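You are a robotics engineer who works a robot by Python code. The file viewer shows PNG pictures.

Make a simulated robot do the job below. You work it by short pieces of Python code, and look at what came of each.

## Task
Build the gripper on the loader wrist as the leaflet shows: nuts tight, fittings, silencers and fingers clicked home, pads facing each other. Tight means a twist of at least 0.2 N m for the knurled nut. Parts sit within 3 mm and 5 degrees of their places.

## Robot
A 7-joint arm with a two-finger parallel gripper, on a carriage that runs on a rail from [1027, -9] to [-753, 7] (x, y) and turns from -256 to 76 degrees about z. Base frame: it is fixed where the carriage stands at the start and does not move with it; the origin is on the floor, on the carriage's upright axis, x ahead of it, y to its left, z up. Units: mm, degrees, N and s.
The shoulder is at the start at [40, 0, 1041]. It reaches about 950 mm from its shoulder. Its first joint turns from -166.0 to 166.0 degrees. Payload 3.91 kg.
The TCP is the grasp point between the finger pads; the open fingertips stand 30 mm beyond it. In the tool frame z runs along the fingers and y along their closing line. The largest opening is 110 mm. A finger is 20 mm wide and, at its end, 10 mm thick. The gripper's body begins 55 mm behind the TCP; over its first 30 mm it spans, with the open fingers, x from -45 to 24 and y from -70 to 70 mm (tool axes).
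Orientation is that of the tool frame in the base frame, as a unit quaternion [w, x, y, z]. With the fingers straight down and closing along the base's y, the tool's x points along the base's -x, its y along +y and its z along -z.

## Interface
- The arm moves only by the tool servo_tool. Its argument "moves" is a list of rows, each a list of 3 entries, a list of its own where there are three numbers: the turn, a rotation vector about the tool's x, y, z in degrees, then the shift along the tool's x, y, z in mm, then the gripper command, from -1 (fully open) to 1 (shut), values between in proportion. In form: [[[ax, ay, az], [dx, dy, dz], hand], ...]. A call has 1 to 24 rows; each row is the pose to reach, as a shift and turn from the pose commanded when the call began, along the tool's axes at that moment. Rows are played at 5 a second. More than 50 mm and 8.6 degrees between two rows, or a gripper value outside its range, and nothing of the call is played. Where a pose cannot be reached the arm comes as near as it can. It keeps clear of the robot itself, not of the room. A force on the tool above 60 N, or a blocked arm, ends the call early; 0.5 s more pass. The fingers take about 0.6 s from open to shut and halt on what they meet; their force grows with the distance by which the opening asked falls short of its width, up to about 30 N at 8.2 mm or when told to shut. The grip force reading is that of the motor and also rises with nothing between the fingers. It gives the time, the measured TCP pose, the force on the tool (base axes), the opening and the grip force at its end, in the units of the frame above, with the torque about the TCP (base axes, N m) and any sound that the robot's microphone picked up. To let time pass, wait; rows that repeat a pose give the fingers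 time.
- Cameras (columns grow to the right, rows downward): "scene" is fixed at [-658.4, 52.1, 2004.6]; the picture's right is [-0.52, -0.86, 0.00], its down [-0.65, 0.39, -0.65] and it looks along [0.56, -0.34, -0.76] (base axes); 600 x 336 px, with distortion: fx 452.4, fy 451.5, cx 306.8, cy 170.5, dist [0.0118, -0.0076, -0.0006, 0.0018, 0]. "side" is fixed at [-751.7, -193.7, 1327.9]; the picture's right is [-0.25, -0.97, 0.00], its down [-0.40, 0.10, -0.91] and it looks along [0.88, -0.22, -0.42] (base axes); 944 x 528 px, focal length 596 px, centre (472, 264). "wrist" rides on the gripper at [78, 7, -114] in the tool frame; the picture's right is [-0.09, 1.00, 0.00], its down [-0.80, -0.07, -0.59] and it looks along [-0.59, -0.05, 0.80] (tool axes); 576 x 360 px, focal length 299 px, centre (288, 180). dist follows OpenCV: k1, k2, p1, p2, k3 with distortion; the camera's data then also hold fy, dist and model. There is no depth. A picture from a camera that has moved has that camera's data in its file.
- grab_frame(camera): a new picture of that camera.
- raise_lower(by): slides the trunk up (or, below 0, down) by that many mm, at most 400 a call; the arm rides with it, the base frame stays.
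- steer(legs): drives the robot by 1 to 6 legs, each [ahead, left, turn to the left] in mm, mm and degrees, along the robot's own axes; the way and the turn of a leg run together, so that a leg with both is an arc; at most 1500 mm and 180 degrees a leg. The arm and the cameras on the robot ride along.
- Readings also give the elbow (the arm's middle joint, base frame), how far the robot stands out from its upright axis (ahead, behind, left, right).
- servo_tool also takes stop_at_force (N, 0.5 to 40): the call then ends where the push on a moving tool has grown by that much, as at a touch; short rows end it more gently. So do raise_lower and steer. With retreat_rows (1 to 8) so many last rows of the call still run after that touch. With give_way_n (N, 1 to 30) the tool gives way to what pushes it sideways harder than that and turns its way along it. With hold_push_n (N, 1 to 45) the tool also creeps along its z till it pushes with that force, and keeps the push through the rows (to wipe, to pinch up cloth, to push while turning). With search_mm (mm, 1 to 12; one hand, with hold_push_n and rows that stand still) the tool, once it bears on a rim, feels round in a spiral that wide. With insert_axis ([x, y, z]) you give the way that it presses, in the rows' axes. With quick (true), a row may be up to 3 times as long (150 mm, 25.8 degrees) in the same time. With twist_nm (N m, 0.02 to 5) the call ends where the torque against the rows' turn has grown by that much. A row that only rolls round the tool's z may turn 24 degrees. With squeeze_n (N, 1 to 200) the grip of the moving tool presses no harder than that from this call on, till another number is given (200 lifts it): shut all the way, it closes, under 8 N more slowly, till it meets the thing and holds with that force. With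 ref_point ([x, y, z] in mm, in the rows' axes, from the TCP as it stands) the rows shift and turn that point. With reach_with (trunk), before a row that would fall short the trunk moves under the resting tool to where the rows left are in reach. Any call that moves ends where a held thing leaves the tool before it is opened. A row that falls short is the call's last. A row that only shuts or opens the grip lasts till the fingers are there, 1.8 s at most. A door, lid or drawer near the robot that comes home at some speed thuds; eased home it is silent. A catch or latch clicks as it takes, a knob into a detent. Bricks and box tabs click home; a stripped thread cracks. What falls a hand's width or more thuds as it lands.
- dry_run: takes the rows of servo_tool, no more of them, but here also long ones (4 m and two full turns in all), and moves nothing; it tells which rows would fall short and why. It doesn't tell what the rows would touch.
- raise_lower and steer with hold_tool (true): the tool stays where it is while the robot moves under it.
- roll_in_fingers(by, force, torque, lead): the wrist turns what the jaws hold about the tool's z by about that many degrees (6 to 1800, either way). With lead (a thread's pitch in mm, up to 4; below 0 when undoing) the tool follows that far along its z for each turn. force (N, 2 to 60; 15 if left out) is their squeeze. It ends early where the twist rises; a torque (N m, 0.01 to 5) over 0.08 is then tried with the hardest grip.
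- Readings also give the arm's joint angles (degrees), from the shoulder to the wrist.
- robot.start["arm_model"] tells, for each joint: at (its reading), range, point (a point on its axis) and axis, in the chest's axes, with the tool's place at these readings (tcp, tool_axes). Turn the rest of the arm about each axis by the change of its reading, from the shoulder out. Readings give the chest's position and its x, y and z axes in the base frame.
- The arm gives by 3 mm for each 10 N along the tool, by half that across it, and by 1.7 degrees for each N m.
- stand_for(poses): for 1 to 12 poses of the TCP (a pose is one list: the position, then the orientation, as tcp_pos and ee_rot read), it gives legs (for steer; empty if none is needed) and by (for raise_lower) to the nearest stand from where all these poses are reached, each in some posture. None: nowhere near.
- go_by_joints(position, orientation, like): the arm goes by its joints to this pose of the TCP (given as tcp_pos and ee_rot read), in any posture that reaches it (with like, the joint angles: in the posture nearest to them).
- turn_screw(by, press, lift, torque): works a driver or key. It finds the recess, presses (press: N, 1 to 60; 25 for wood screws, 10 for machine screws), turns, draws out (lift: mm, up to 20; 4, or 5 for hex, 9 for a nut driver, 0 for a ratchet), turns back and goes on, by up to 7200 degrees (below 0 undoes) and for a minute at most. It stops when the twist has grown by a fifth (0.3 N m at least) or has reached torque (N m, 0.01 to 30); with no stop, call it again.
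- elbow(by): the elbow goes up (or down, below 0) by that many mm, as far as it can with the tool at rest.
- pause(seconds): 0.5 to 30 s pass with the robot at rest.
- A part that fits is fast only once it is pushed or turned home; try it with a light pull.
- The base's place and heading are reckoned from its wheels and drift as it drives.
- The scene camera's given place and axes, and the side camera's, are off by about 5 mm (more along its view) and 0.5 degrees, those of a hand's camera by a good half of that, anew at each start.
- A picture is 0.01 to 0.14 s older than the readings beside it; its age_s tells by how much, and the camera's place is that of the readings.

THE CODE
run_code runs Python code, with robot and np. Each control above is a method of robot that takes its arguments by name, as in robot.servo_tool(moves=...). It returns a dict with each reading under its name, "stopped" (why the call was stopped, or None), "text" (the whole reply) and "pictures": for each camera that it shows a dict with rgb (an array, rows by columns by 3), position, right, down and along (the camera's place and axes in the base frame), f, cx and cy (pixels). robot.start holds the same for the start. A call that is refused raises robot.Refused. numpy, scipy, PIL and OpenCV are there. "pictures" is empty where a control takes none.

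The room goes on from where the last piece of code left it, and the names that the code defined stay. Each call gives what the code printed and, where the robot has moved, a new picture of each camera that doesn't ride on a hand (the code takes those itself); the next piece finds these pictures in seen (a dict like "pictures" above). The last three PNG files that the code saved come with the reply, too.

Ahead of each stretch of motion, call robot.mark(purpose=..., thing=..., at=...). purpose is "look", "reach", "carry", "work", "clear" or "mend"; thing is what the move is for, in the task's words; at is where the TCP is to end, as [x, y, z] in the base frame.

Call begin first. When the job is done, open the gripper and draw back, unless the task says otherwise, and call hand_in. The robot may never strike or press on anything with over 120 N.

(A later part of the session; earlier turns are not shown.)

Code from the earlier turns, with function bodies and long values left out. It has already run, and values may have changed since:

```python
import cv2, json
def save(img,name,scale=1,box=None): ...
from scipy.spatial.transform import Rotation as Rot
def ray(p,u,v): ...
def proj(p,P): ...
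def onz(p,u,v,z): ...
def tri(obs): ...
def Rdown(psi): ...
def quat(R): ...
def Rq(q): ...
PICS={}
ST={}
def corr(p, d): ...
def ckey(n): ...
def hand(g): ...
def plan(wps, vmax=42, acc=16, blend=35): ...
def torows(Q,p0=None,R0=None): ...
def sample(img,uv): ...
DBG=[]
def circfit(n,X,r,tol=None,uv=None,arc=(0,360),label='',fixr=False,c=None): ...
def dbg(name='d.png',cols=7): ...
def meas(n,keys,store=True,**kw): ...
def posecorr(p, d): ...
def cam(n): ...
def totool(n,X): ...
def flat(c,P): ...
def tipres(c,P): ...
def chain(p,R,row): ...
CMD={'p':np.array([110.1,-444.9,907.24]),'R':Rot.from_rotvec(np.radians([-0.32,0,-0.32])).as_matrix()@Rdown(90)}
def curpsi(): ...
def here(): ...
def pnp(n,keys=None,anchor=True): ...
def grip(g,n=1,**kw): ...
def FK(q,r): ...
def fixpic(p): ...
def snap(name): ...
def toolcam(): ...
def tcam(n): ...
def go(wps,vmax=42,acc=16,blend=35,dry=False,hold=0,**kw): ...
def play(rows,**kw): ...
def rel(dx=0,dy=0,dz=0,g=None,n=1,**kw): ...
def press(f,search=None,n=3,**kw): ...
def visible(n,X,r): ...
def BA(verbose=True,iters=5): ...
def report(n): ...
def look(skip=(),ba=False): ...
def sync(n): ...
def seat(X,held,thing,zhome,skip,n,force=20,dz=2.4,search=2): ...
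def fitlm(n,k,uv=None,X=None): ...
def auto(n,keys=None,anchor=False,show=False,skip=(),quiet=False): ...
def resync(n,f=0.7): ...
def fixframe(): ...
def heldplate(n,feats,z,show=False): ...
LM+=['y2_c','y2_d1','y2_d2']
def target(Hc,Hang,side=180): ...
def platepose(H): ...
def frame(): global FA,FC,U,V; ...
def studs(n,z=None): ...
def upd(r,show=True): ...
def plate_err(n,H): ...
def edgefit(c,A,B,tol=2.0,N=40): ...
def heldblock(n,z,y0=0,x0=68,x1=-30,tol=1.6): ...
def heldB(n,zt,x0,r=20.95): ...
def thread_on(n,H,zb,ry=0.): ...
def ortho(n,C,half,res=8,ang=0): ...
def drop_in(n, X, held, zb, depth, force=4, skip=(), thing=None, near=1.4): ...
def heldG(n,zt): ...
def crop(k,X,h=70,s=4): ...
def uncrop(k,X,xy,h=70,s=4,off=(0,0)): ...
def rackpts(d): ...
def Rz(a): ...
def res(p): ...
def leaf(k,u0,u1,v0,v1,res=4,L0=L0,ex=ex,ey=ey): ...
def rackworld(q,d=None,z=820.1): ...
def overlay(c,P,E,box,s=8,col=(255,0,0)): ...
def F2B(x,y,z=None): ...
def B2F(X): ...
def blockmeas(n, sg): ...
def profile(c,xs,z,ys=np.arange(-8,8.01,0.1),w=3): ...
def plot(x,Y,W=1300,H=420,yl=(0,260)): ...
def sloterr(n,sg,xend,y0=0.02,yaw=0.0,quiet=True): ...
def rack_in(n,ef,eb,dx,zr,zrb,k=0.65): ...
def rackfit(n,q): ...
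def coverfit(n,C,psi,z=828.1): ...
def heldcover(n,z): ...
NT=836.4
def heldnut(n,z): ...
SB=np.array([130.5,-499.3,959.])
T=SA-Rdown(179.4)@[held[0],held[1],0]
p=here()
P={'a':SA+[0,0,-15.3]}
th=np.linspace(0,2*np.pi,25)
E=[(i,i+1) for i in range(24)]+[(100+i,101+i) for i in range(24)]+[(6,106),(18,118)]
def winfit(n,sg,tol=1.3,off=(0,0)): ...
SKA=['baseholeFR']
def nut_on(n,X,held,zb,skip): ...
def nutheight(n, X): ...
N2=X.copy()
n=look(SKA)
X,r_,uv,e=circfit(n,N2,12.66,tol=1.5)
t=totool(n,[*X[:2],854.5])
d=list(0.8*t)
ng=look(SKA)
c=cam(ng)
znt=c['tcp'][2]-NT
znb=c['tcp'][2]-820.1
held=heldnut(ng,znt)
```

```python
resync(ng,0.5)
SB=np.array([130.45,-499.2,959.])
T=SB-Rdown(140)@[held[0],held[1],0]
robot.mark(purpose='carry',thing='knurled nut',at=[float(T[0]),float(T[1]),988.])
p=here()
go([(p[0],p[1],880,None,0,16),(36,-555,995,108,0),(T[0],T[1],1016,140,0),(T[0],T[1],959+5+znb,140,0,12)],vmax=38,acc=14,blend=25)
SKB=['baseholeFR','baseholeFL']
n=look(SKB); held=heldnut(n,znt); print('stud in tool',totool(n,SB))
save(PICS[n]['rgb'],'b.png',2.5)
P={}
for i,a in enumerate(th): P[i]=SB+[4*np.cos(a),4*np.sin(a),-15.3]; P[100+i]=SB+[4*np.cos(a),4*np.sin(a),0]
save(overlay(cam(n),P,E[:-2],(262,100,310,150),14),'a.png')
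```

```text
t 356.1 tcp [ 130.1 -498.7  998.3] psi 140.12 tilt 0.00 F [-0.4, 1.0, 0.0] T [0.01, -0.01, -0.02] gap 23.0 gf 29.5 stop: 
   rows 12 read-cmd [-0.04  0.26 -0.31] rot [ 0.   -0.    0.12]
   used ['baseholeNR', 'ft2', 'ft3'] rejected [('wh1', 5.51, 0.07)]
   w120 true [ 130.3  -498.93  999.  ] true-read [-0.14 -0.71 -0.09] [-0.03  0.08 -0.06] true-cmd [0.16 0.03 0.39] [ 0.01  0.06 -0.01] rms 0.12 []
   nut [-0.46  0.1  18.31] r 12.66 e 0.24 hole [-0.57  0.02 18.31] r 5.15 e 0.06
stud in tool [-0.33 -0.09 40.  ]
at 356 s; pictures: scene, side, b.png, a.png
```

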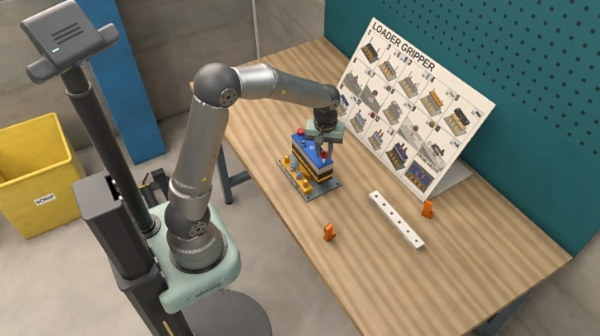

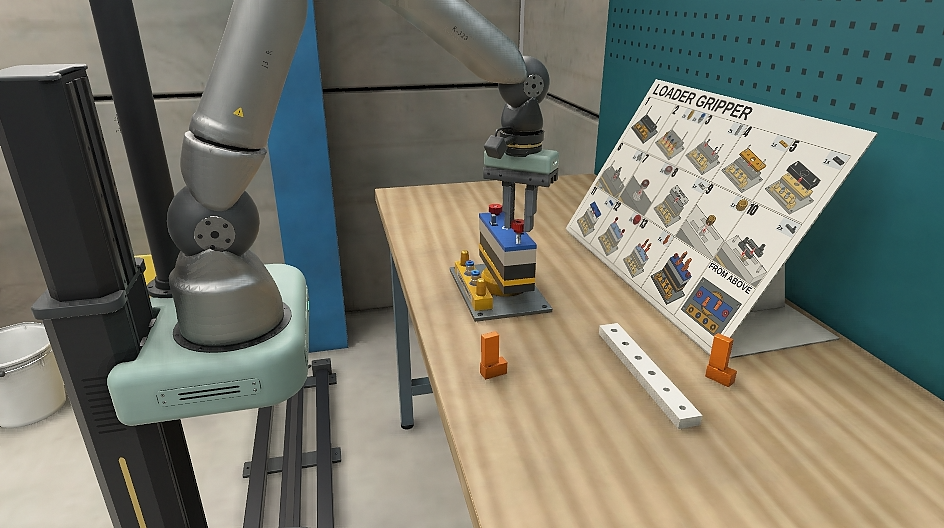

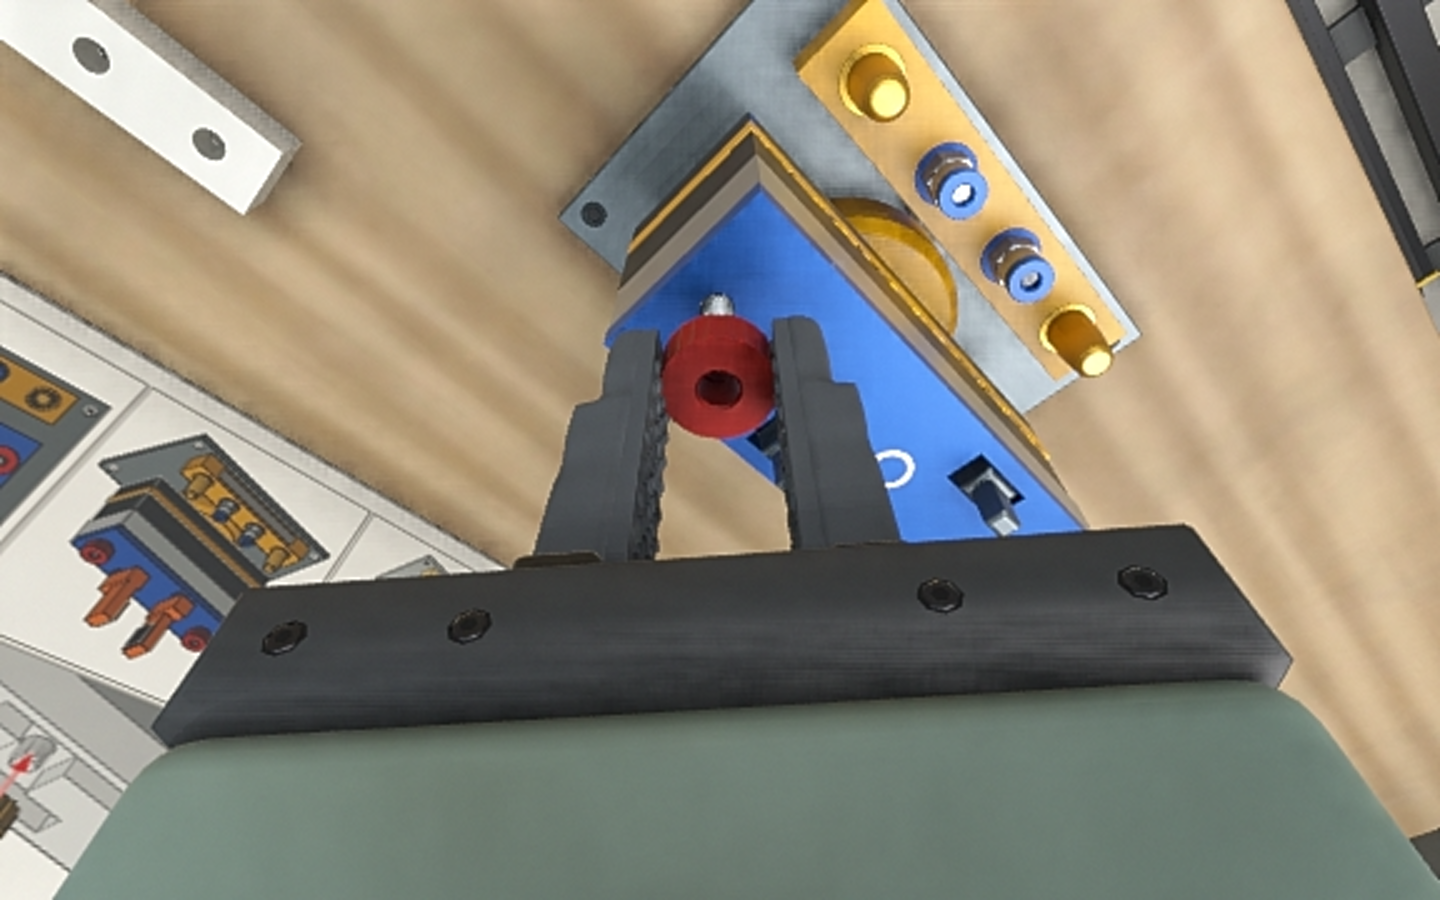

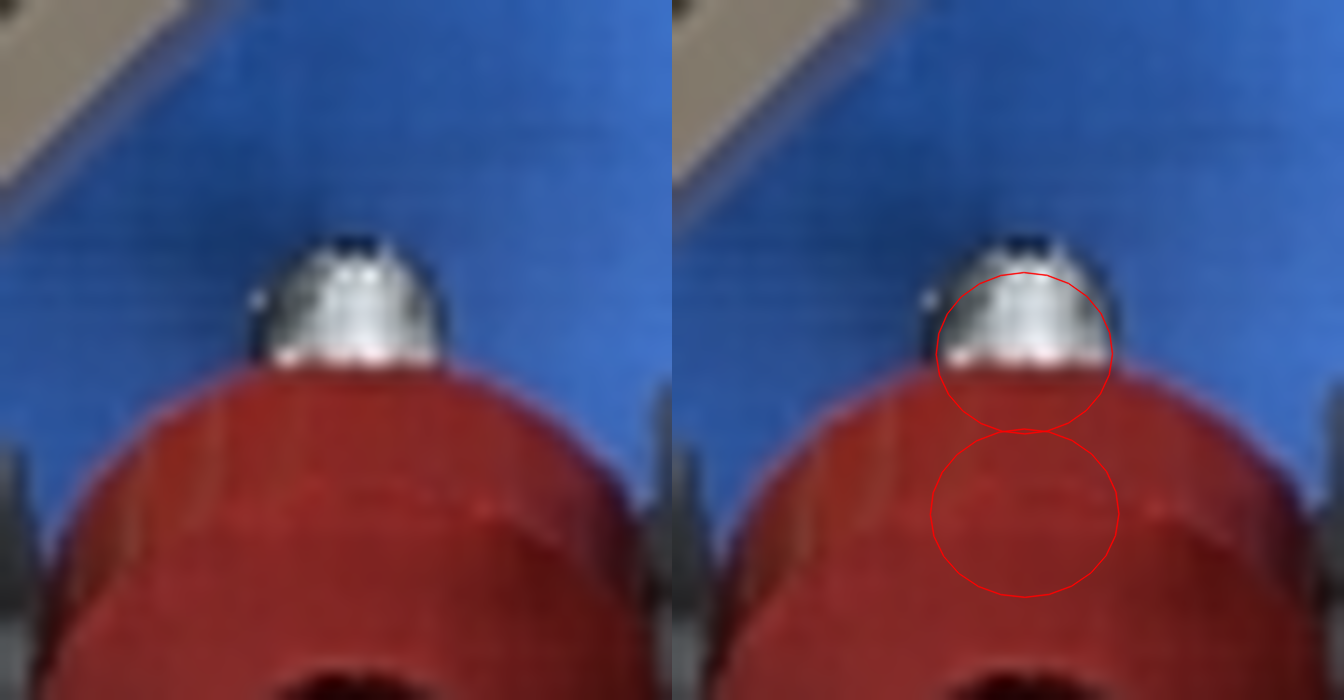

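```python
held=np.array([-0.45,0.05])
r,n,dep=nut_on(n,SB,held,znb,SKB)
if 8<dep<11 and r['stopped']:
    robot.mark(purpose='work',thing='knurled nut',at=[130.4,-499.2,978.3])
    rows=[[[0,0,0],[0,0,0],1]]+[[[0,0,a_],[0,0,0],1] for a_ in (12,32,56,80,94,100)]
    r=play(rows,hold_push_n=4,twist_nm=0.25)
    n=look(SKB); print(cam(n)['tcp'],totool(n,SB)); heldnut(n,znt)
save(PICS[n]['rgb'],'a.png',2.5)
```

```text
t 356.9 tcp [ 131.3 -499.4  994.4] psi 140.01 tilt 0.11 F [-1.0, -0.7, 0.0] T [-0.02, 0.02, 0.0] gap 23.0 gf 30.2 stop: 
   rows 2 read-cmd [ 1.3  -0.42 -0.42] rot [0.04 0.11 0.01]
   used ['baseholeNR', 'ft2', 'ft3'] rejected [('wh1', 5.55, 0.07)]
   w121 true [ 130.55 -499.46  994.34] true-read [-0.08  0.05 -0.72] [-0.01  0.04  0.01] true-cmd [ 0.55 -0.48 -0.48] [ 0.03  0.09 -0.04] rms 0.05 []
   residual [0.64 0.11] gap 0.7329594124086611
t 359.9 tcp [ 130.7 -498.5  983.1] psi 140.01 tilt 0.11 F [0.5, -1.3, 0.4] T [0.02, 0.03, 0.02] gap 23.0 gf 30.5 stop: stopped in row 11: the force on the tool changed by as much as was asked; t
   rows 11 read-cmd [0.95 0.19 0.  ] rot [0.04 0.11 0.01]
   used ['baseholeNR', 'ft2', 'ft3'] rejected [('wh1', 5.51, 0.05)]
   w122 true [ 130.61 -499.36  983.33] true-read [-0.03 -0.02  0.33] [ 0.03  0.02 -0.02] true-cmd [ 0.86 -0.67  0.23] [ 0.01  0.14 -0.  ] rms 0.08 []
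   off [0.62 0.  ] depth 10.27597327427846
t 361.7 tcp [ 130.7 -498.5  982.7] psi 39.88 tilt 0.11 F [0.1, -0.7, 1.7] T [0.02, -0.02, -0.02] gap 23.0 gf 30.2 stop: 
   rows 7 read-cmd [ 0.01 -0.11  0.51] rot [ 0.11  0.04 -0.12]
   used ['baseholeNL', 'ring'] rejected [('baseholeNR', 5.0, 0.73)]
   w123 true [ 130.7  -499.04  983.28] true-read [ 0.2  -0.1   0.23] [-0.03  0.08  0.07] true-cmd [ 0.01 -0.65  1.09] [0.04 0.12 0.01] rms 0.03 []
[ 130.7  -499.04  983.28] [-0.26  0.   24.28]
   nut [-0.24 -0.09 18.31] r 12.76 e 0.17 hole [-0.62  0.03 18.31] r 5.13 e 0.11
at 362 s; pictures: scene, side, a.png
```

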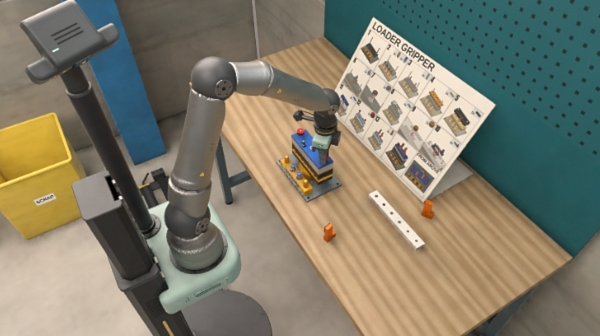

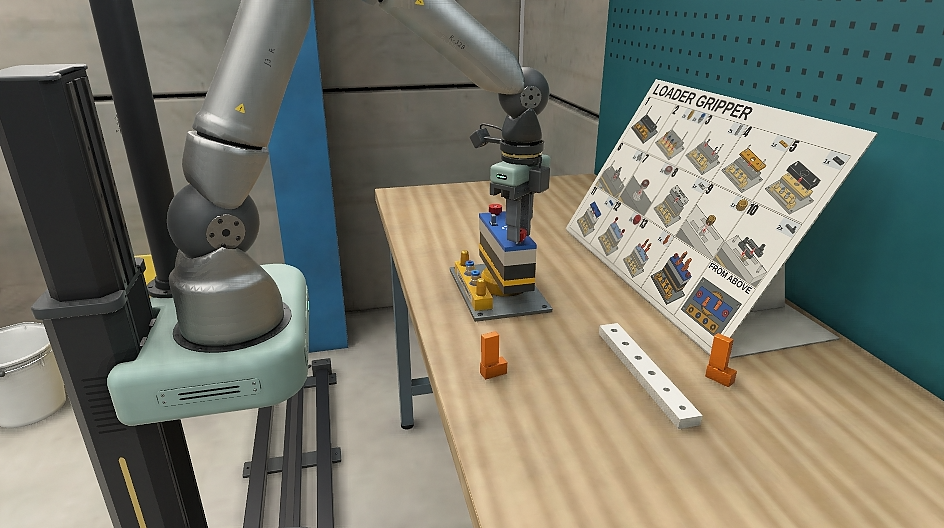

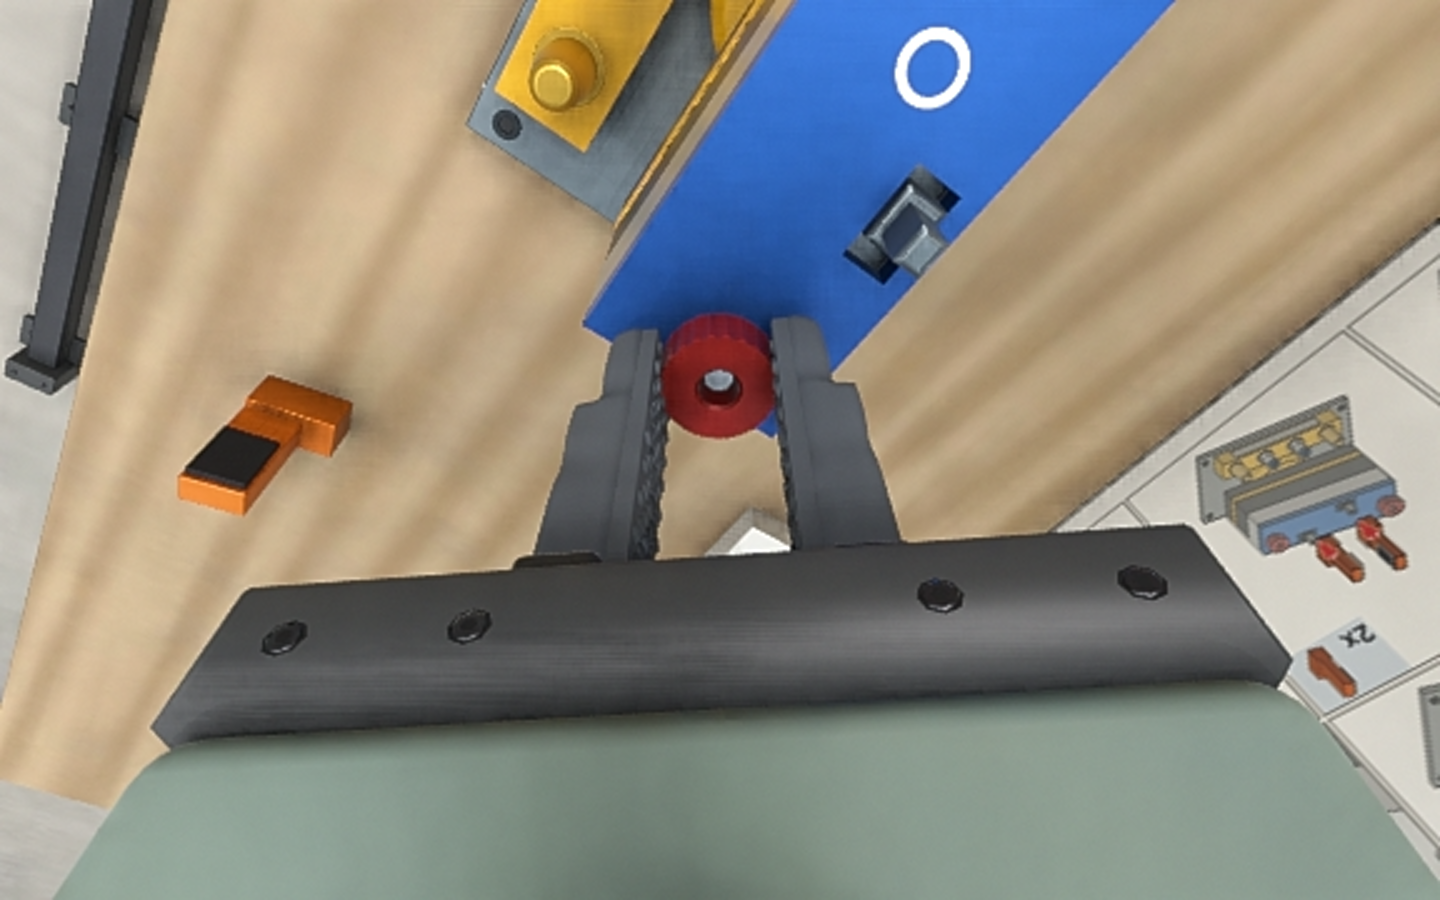

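```python
r=upd(robot.roll_in_fingers(by=1620,lead=1.25,torque=0.35,force=15)); print(r['joint angles'])
CMD['p']=ST['p'].copy(); CMD['R']=ST['R'].copy()
n=look(SKB); sync(n); print(cam(n)['tcp'],totool(n,SB)); nutheight(n,[*SB[:2],960.2])
save(PICS[n]['rgb'],'a.png',2.5)
```

```text
t 428.6 tcp [ 130.3 -499.8  979.1] psi -110.77 tilt 0.89 F [0.0, -0.1, -0.4] T [0.01, 0.01, -0.02] gap 37.7 gf 0.0 stop: 
   | mean force: [-0.01, 0.17, 0.28]
   | fingers rolled: 1230.0
   | strokes: 8
[-56.4, 35.3, -66.2, 111.1, 39.0, 59.6, 172.7]
   used ['baseholeNR', 'ring'] rejected [('ft3', 8.0, 0.47)]
   w124 true [ 130.15 -499.47  979.07] true-read [-0.1   0.18 -0.1 ] [ 0.02  0.   -0.01] true-cmd [-0.15  0.33 -0.03] [ 0.   -0.02  0.02] rms 0.00 []
[ 130.15 -499.47  979.07] [-0.27  0.12 20.07]
   nut top by size [ 130.69 -498.95  960.02] by axis [ 130.53 -499.24  960.55] e 0.06
at 429 s; pictures: scene, side, a.png
```

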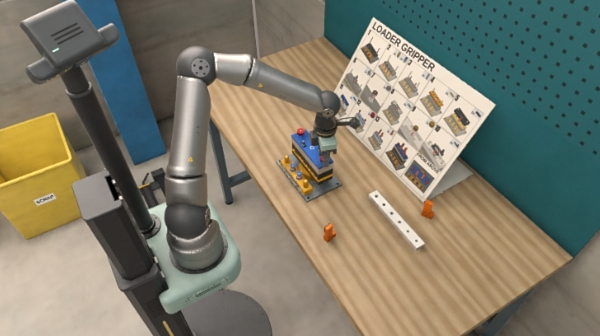

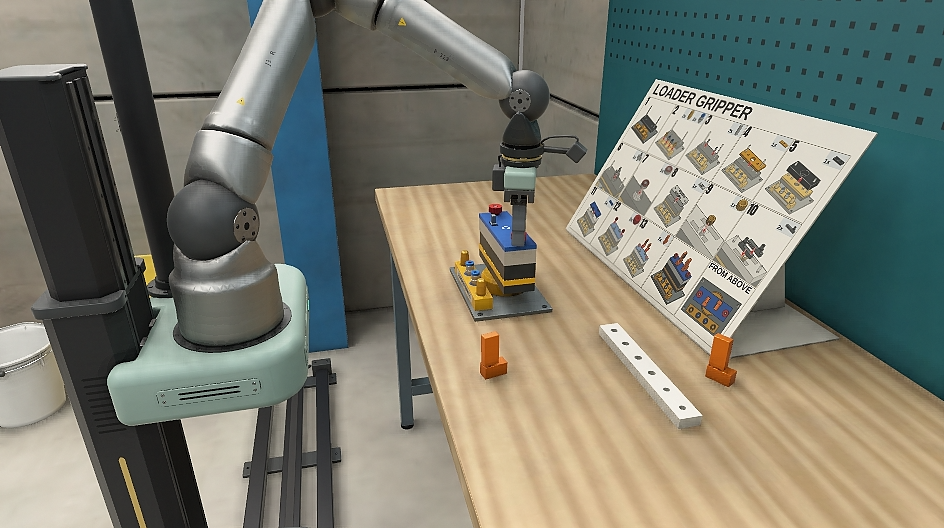

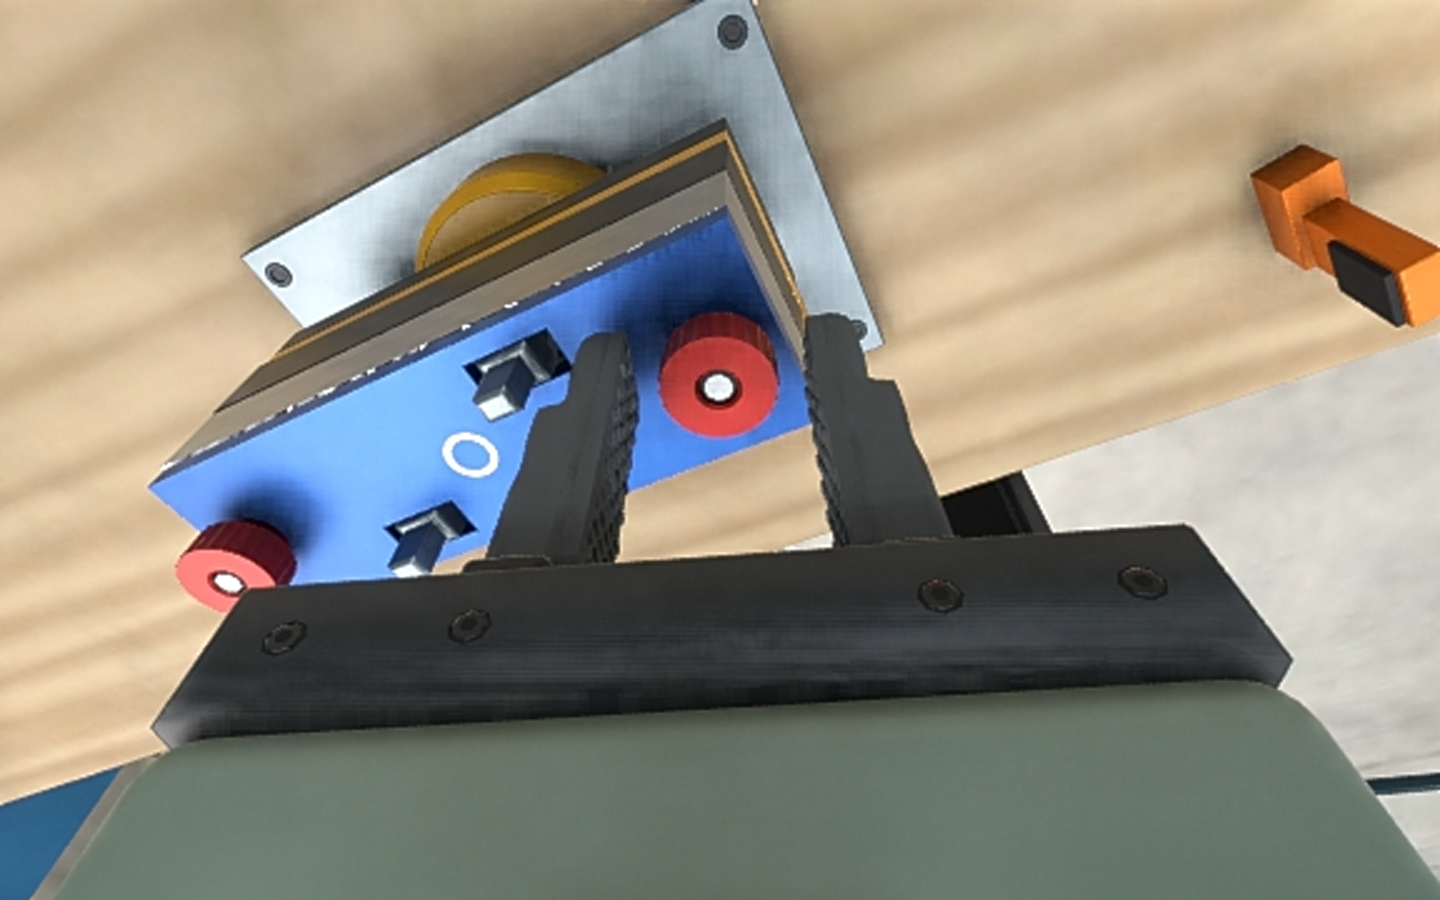

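```python
ST['g']=37.7
r=play([[[0,0,-a_],[0,0,0],hand(37.7)] for a_ in (14,38,62,86,110,134,158,182,196,200)])
print(r['joint angles'])
CMD['p']=ST['p'].copy(); CMD['R']=ST['R'].copy()
n=look(SKB); sync(n); print(cam(n)['tcp'],totool(n,SB))
```

```text
t 431.1 tcp [ 130.5 -499.8  979.3] psi 89.68 tilt 0.83 F [0.2, -0.1, 0.4] T [-0.01, -0.01, 0.03] gap 37.7 gf 0.1 stop: 
   rows 10 read-cmd [ 0.35 -0.33  0.23] rot [0.23 0.1  0.44]
[-24.3, 20.6, -21.9, 110.7, 10.8, 50.6, -3.4]
   used ['wh1', 'ring'] rejected [('baseholeNR', 6.56, 0.43)]
   w125 true [ 129.72 -500.2   980.07] true-read [-0.61 -0.04  0.02] [-0.05  0.06  0.04] true-cmd [-0.78 -0.4   0.77] [-0.07  0.01 -0.04] rms 0.02 []
[ 129.72 -500.2   980.07] [ 0.97  0.43 21.08]
at 431 s; pictures: scene, side
```

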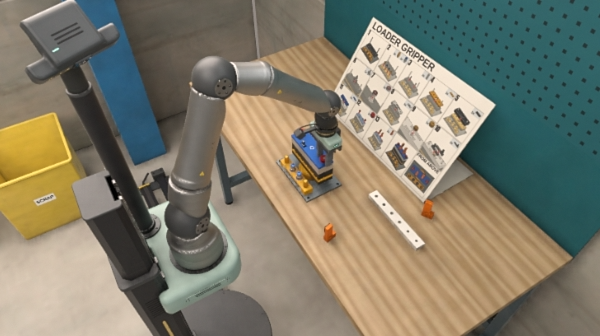

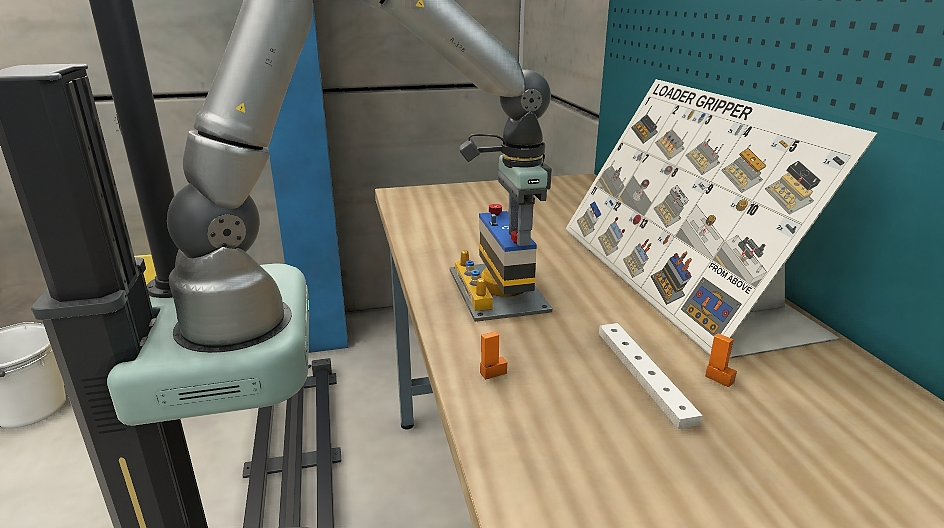

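```python
c=cam(n); psi=np.degrees(np.arctan2(c['Rt'][1,0],c['Rt'][0,0])); Rm=Rot.from_matrix(0.5*(c['Rt']+ST['R'])).as_matrix()
rv=np.degrees(Rot.from_matrix(Rm.T@Rdown(psi)).as_rotvec()); t=totool(n,[*SB[:2],979.0]); print(rv,t)
play([[list(rv),[0.7*t[0],0.7*t[1],0.7*t[2]],hand(32)]])
r=upd(robot.roll_in_fingers(by=540,lead=1.25,torque=0.35,force=15)); print(r['joint angles'])
CMD['p']=ST['p'].copy(); CMD['R']=ST['R'].copy()
n=look(SKB); sync(n); print(cam(n)['tcp'],totool(n,SB)); nutheight(n,[*SB[:2],960.2])
save(PICS[n]['rgb'],'a.png',2.5)
```

```text
[ 0.81 -0.13  0.02] [1.   0.71 1.08]
t 431.7 tcp [ 130.6 -499.6  977.7] psi 89.51 tilt 0.11 F [0.2, 0.3, -0.6] T [0.02, 0.01, 0.02] gap 31.7 gf 0.1 stop: 
   rows 1 read-cmd [ 0.37 -0.1  -1.62] rot [-0.05 -0.09 -0.1 ]
t 462.7 tcp [ 130.7 -500.1  978.2] psi -90.40 tilt 0.49 F [0.5, -0.2, 0.3] T [-0.01, 0.03, 0.02] gap 39.4 gf 0.1 stop: 
   | mean force: [-0.16, 0.06, 0.04]
   | fingers rolled: 540.0
   | strokes: 4
[-44.8, 26.5, -47.7, 110.6, 24.1, 53.8, 165.1]
   used ['baseholeNR', 'ring'] rejected [('ft2', 8.0, 0.41)]
   w126 true [ 130.67 -499.64  978.51] true-read [-0.25 -0.14  0.21] [ 0.01  0.04 -0.03] true-cmd [-0.03  0.46  0.31] [ 0.03  0.06 -0.05] rms 0.01 []
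[ 130.67 -499.64  978.51] [-0.26  0.21 19.52]
   nut top by size [ 130.63 -498.88  959.49] by axis [ 130.6  -499.21  960.02] e 0.06
at 463 s; pictures: scene, side, a.png
```

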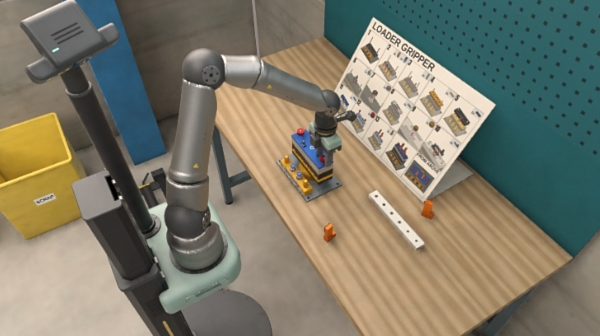

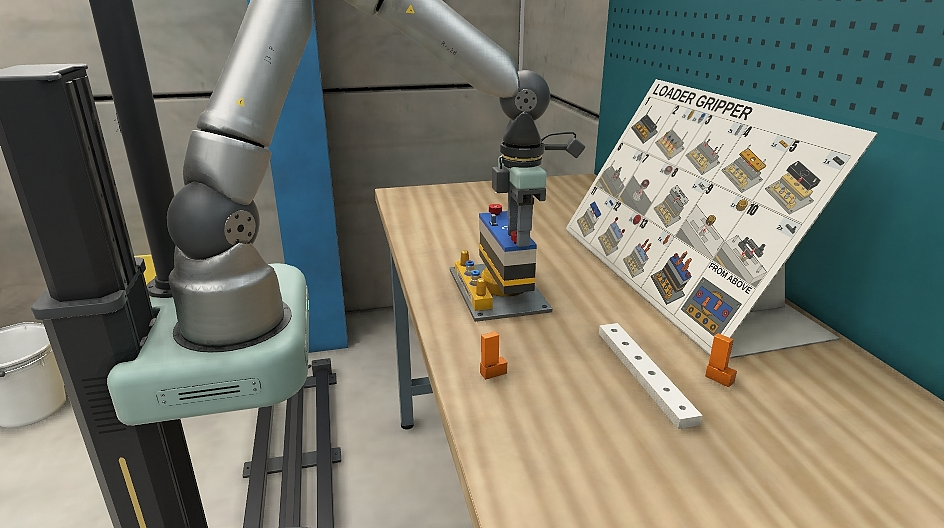

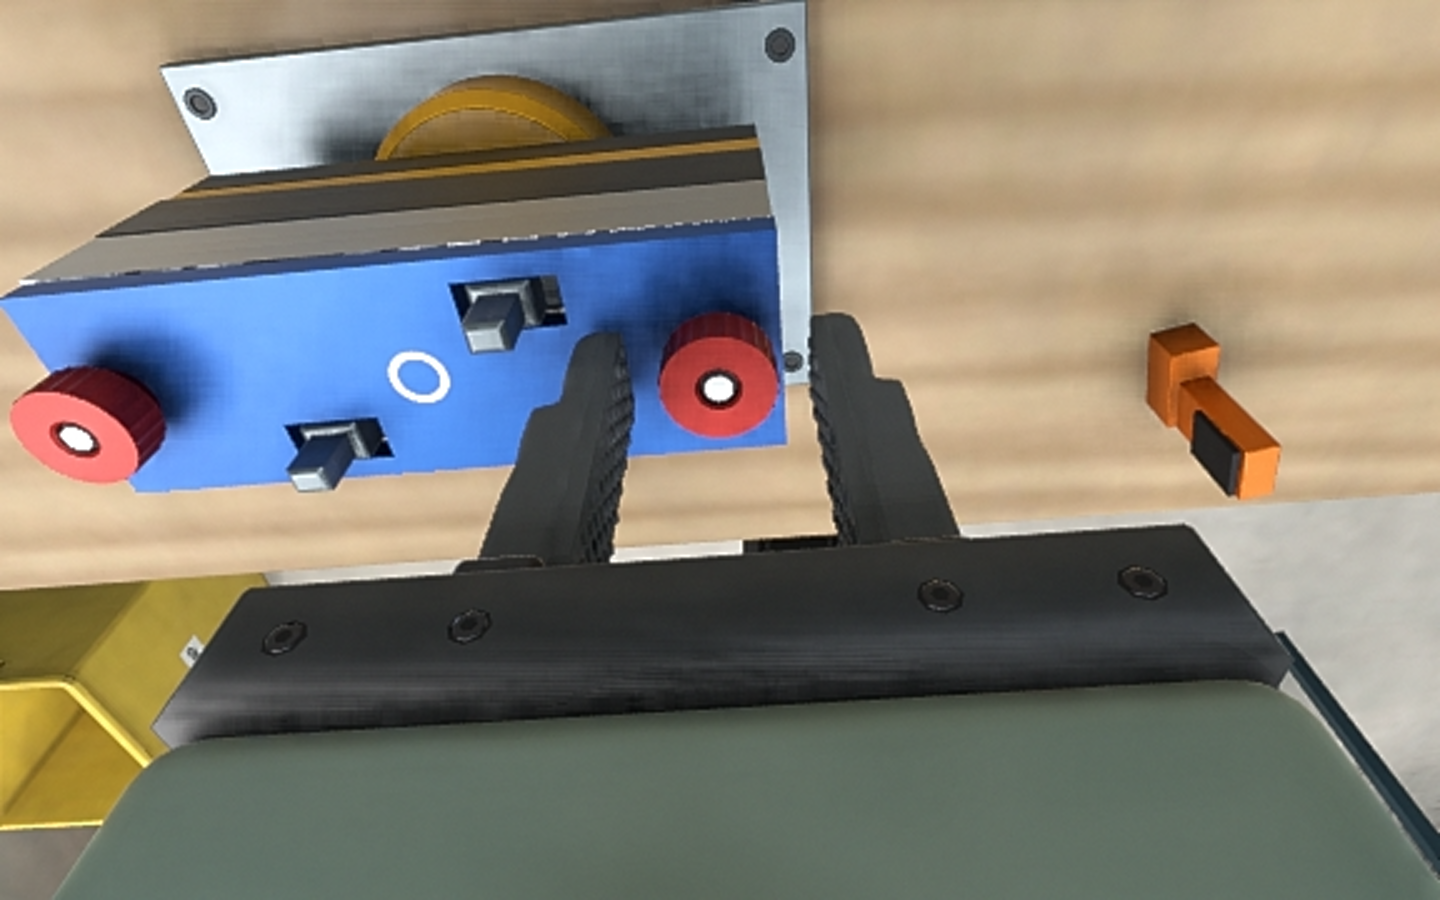

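```python
print(r['text'])
def nutvsstud(k):
    tc=tcam(k); a=circfit(k,[0,0,18.6],12.66,tol=1.6,c=tc); b=circfit(k,a[0]+[0.5,0,0],3.3,tol=0.8,c=tc); DBG.clear()
    print(k,'nut',a[0].round(2),'r %.2f e %.2f'%(a[1],a[3]),'stud',b[0].round(2),'r %.2f e %.2f'%(b[1],b[3]),'stud below top by %.2f'%((b[0][0]-a[0][0])*136.6/83.7))
for k in ('w115','w116','w124','w125','w126'): nutvsstud(k)
save(np.hstack([cv2.resize(PICS[k]['rgb'][115:185,255:320],None,fx=6,fy=6,interpolation=cv2.INTER_CUBIC) for k in ('w116','w124','w125','w126')]),'a.png')
p=robot.grab_frame(camera='side'); p=p['pictures']['side'] if 'pictures' in p else p
save(p['rgb'],'b.png',10,(465,190,560,270))
```

```text
clock: 462.7
tcp_pos: [130.7, -500.1, 978.2]
ee_rot: [0.003, -0.705, 0.71, 0.003]
contact_force: [0.5, -0.2, 0.3]
mean force: [-0.16, 0.06, 0.04]
torque: [-0.01, 0.03, 0.02]
finger_gap: 39.4
grasp_force: 0.1
joint angles: [-44.8, 26.5, -47.7, 110.6, 24.1, 53.8, 165.1]
elbow: [198.8, -196.9, 1371.3]
trunk travel left (down, up): [-487.0, 103.0]
robot x, y, heading: [82.7, 0.8, -90.6]
stands out: [602.0, 209.0, 1153.0, 1047.0]
chest position: [84.2, -0.4, 1042.5]
chest axes: [[-0.0106, -0.9999, 0.0], [0.9999, -0.0106, 0.0], [0.0, 0.0, 1.0]]
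fingers rolled: 540.0
strokes: 4
w115 nut [-0.17  0.04 18.6 ] r 12.67 e 0.12 stud [ 1.12  0.15 18.6 ] r 3.02 e 0.04 stud below top by 2.10
w116 nut [-0.3   0.04 18.6 ] r 12.60 e 0.08 stud [-0.21  0.06 18.6 ] r 3.08 e 0.05 stud below top by 0.14
w124 nut [-0.33  0.05 18.6 ] r 12.60 e 0.10 stud [ 0.    0.06 18.6 ] r 3.11 e 0.05 stud below top by 0.54
w125 nut [ 1.27  0.28 18.6 ] r 12.66 e 0.11 stud [ 1.41  0.41 18.6 ] r 3.05 e 0.04 stud below top by 0.22
w126 nut [-0.33  0.05 18.6 ] r 12.59 e 0.06 stud [-0.25  0.08 18.6 ] r 3.12 e 0.06 stud below top by 0.13
at 463 s; pictures: a.png, b.png
```

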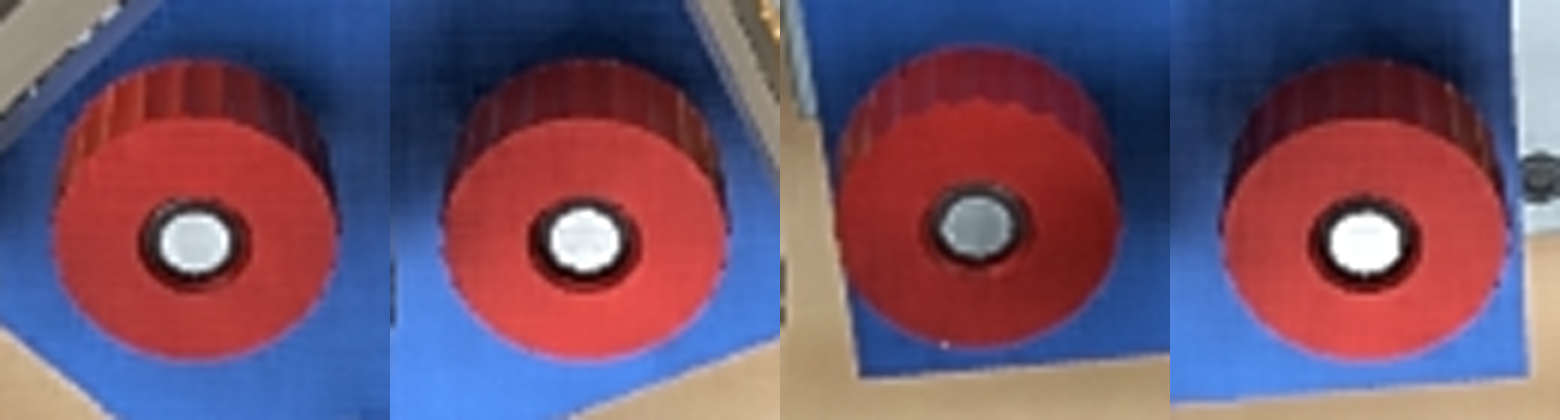

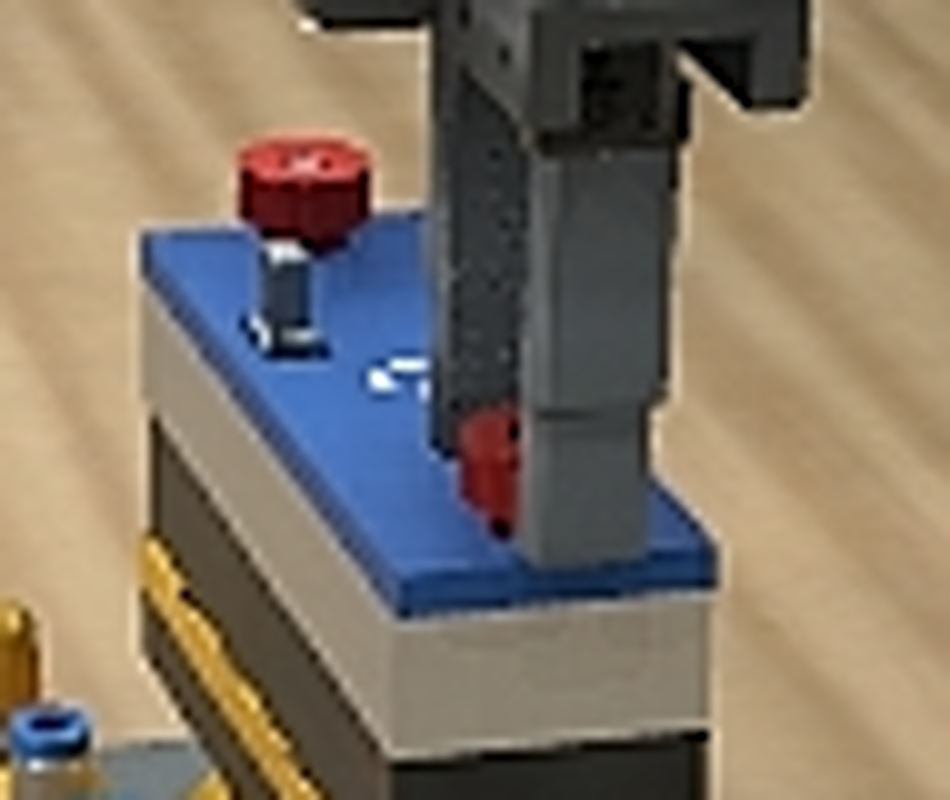

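```python
ST['g']=39.4
robot.mark(purpose='work',thing='knurled nut',at=[130.5,-499.3,978.3])
r=play([[[0,0,-a_],[0,0,0],hand(g)] for a_,g in ((14,39),(38,38),(62,36),(86,34),(104,33),(110,33))])
CMD['p']=ST['p'].copy(); CMD['R']=ST['R'].copy()
n=look(SKB); sync(n); c=cam(n); a=circfit(n,[0,0,c['tcp'][2]-959.7],12.66,tol=1.8,c=tcam(n)); DBG.clear(); print(c['tcp'],totool(n,SB),a)
```

```text
t 464.3 tcp [ 130.6 -499.4  978. ] psi 19.81 tilt 0.41 F [0.9, 0.4, -0.3] T [0.0, 0.0, 0.01] gap 32.8 gf 0.0 stop: 
   rows 6 read-cmd [-0.07  0.24 -0.51] rot [-0.14 -0.23  0.27]
   used ['baseholeNL'] rejected [('baseholeNR', 5.28, 0.67)]
   w127 true [ 130.28 -498.61  978.01] true-read [0.03 0.34 0.05] [ 0.02 -0.   -0.  ] true-cmd [-0.32  0.79  0.01] [ 0.01  0.05 -0.12] rms 0.01 []
[ 130.28 -498.61  978.01] [-0.12  0.72 19.01] (array([-0.55,  0.77, 18.31]), np.float64(12.721656766370886), array([288.88, 156.22]), np.float64(0.07344855967887298))
at 464 s; pictures: scene, side
```

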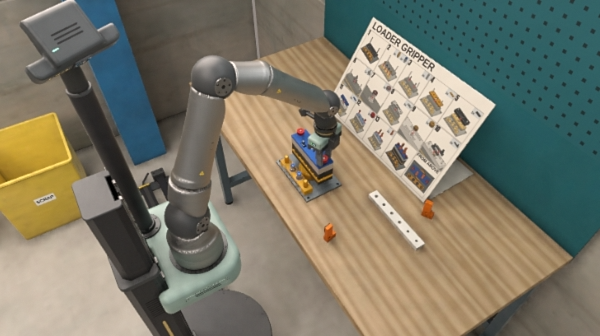

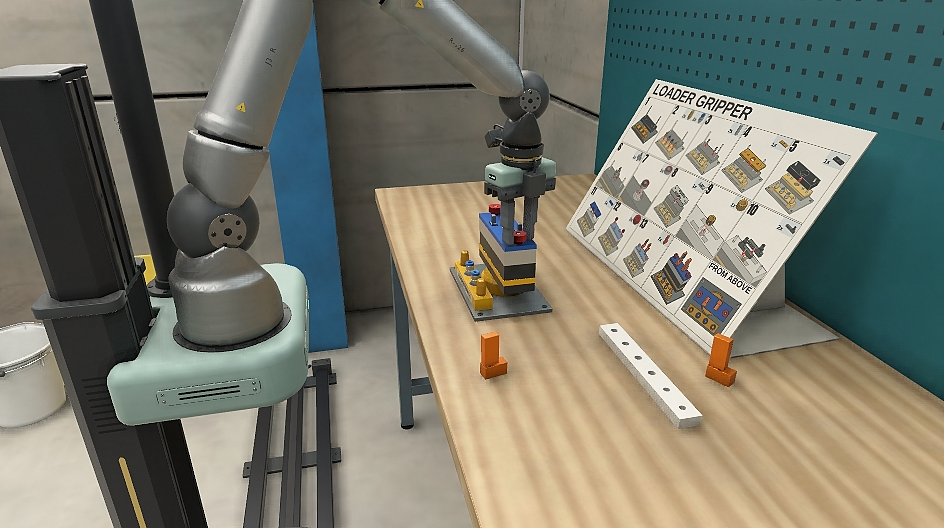

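```python
d=[-0.2,0.55,0]
r=play([[[0,0,0],d,hand(29)]]+[[[0,0,0],d,1]]*3,squeeze_n=200)
r=play([[[0,0,1.0*(i+1)],[0,0,0],1] for i in range(16)],twist_nm=0.35)
print(r['text'])
```

```text
t 465.5 tcp [ 129.8 -499.2  978.6] psi 19.70 tilt 0.47 F [-1.8, -1.5, 0.2] T [0.0, 0.05, -0.02] gap 24.8 gf 30.2 stop: 
   | mean force: [-2.45, 0.65, 0.06]
   rows 4 read-cmd [-0.47 -0.    0.59] rot [0.08 0.09 0.01]
t 469.7 tcp [ 129.9 -499.   978.6] psi 4.13 tilt 0.26 F [0.2, 0.1, 0.3] T [-0.02, -0.04, 0.12] gap 24.8 gf 30.6 stop: 
   rows 16 read-cmd [-0.37  0.2   0.59] rot [-0.15  0.01  0.44]
clock: 469.7
tcp_pos: [129.9, -499.0, 978.6]
ee_rot: [-0.002, 0.999, 0.036, 0.001]
contact_force: [0.2, 0.1, 0.3]
torque: [-0.02, -0.04, 0.12]
finger_gap: 24.8
grasp_force: 30.6
joint angles: [-28.0, 21.3, -26.0, 110.8, 12.2, 50.8, 80.9]
elbow: [146.1, -201.1, 1383.6]
joints allow a turn about the tool's z of: [130.0, -320.0]
trunk travel left (down, up): [-487.0, 103.0]
robot x, y, heading: [82.7, 0.8, -90.6]
stands out: [556.0, 209.0, 1153.0, 1047.0]
chest position: [84.2, -0.4, 1042.5]
chest axes: [[-0.0107, -0.9999, 0.0], [0.9999, -0.0107, 0.0], [0.0, 0.0, 1.0]]
at 470 s; pictures: scene, side
```

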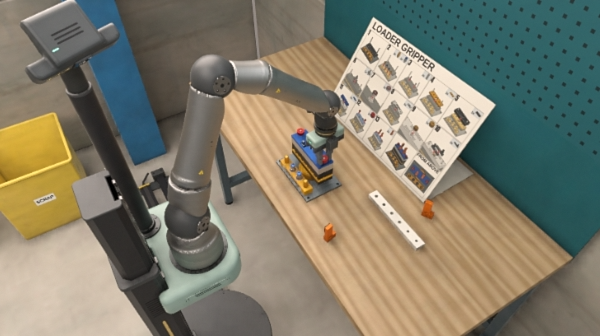

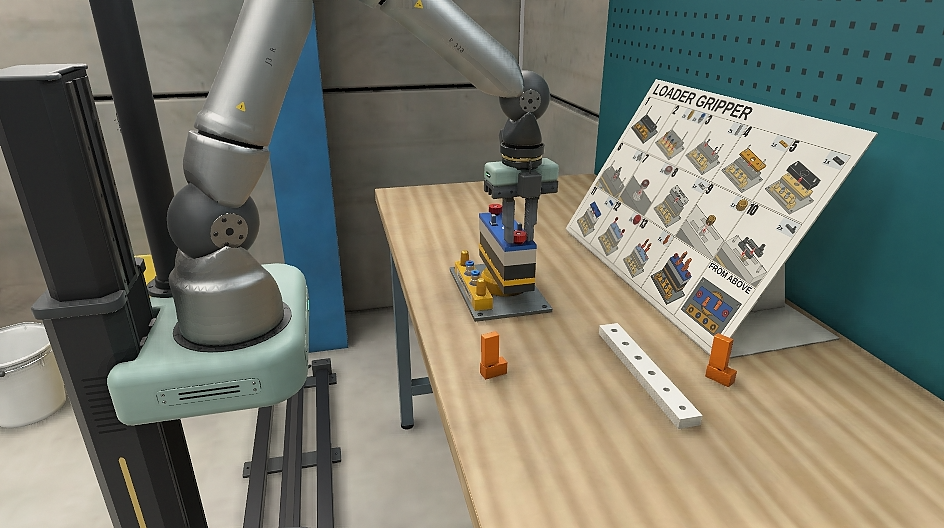

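```python
na=look(SKB)
r=play([[[0,0,2.0*(i+1)],[0,0,0],1] for i in range(11)],twist_nm=0.25)
nb=look(SKB)
save(np.hstack([cv2.resize(PICS[k]['rgb'][115:185,255:320],None,fx=8,fy=8,interpolation=cv2.INTER_CUBIC) for k in ('w127',na,nb)]),'a.png')
for k in ('w127',na,nb): nutvsstud(k)
```

```text
used ['baseholeNL', 'wh1', 'ft3'] rejected [('baseholeNR', 5.49, 0.35)]
   w128 true [ 130.44 -499.28  978.41] true-read [ 1.12 -0.33 -0.17] [ 0.02 -0.1   0.11] true-cmd [ 0.17 -0.09  0.4 ] [-0.16 -0.09  0.54] rms 0.06 []
t 472.3 tcp [ 130.1 -498.9  978.6] psi -17.49 tilt 0.16 F [0.0, 0.3, 0.2] T [0.01, -0.04, 0.35] gap 23.1 gf 30.1 stop: 
   rows 11 read-cmd [-0.17  0.3   0.59] rot [-0.29 -0.01  0.81]
   used ['baseholeNR', 'wh1', 'ft3'] rejected [('baseholeNL', 4.65, 0.17)]
   w129 true [ 130.5  -499.25  978.4 ] true-read [ 0.08 -0.58 -0.33] [-0.01  0.02  0.25] true-cmd [ 0.22 -0.06  0.39] [-0.28  0.04  1.06] rms 0.10 []
w127 nut [-0.73  0.75 18.6 ] r 12.75 e 0.07 stud [-0.6   0.75 18.6 ] r 3.10 e 0.04 stud below top by 0.21
w128 nut [-0.43  0.   18.6 ] r 12.76 e 0.11 stud [-0.33  0.01 18.6 ] r 3.06 e 0.04 stud below top by 0.16
w129 nut [-0.55 -0.05 18.6 ] r 12.72 e 0.14 stud [-0.43  0.04 18.6 ] r 3.10 e 0.04 stud below top by 0.20
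at 472 s; pictures: scene, side, a.png
```

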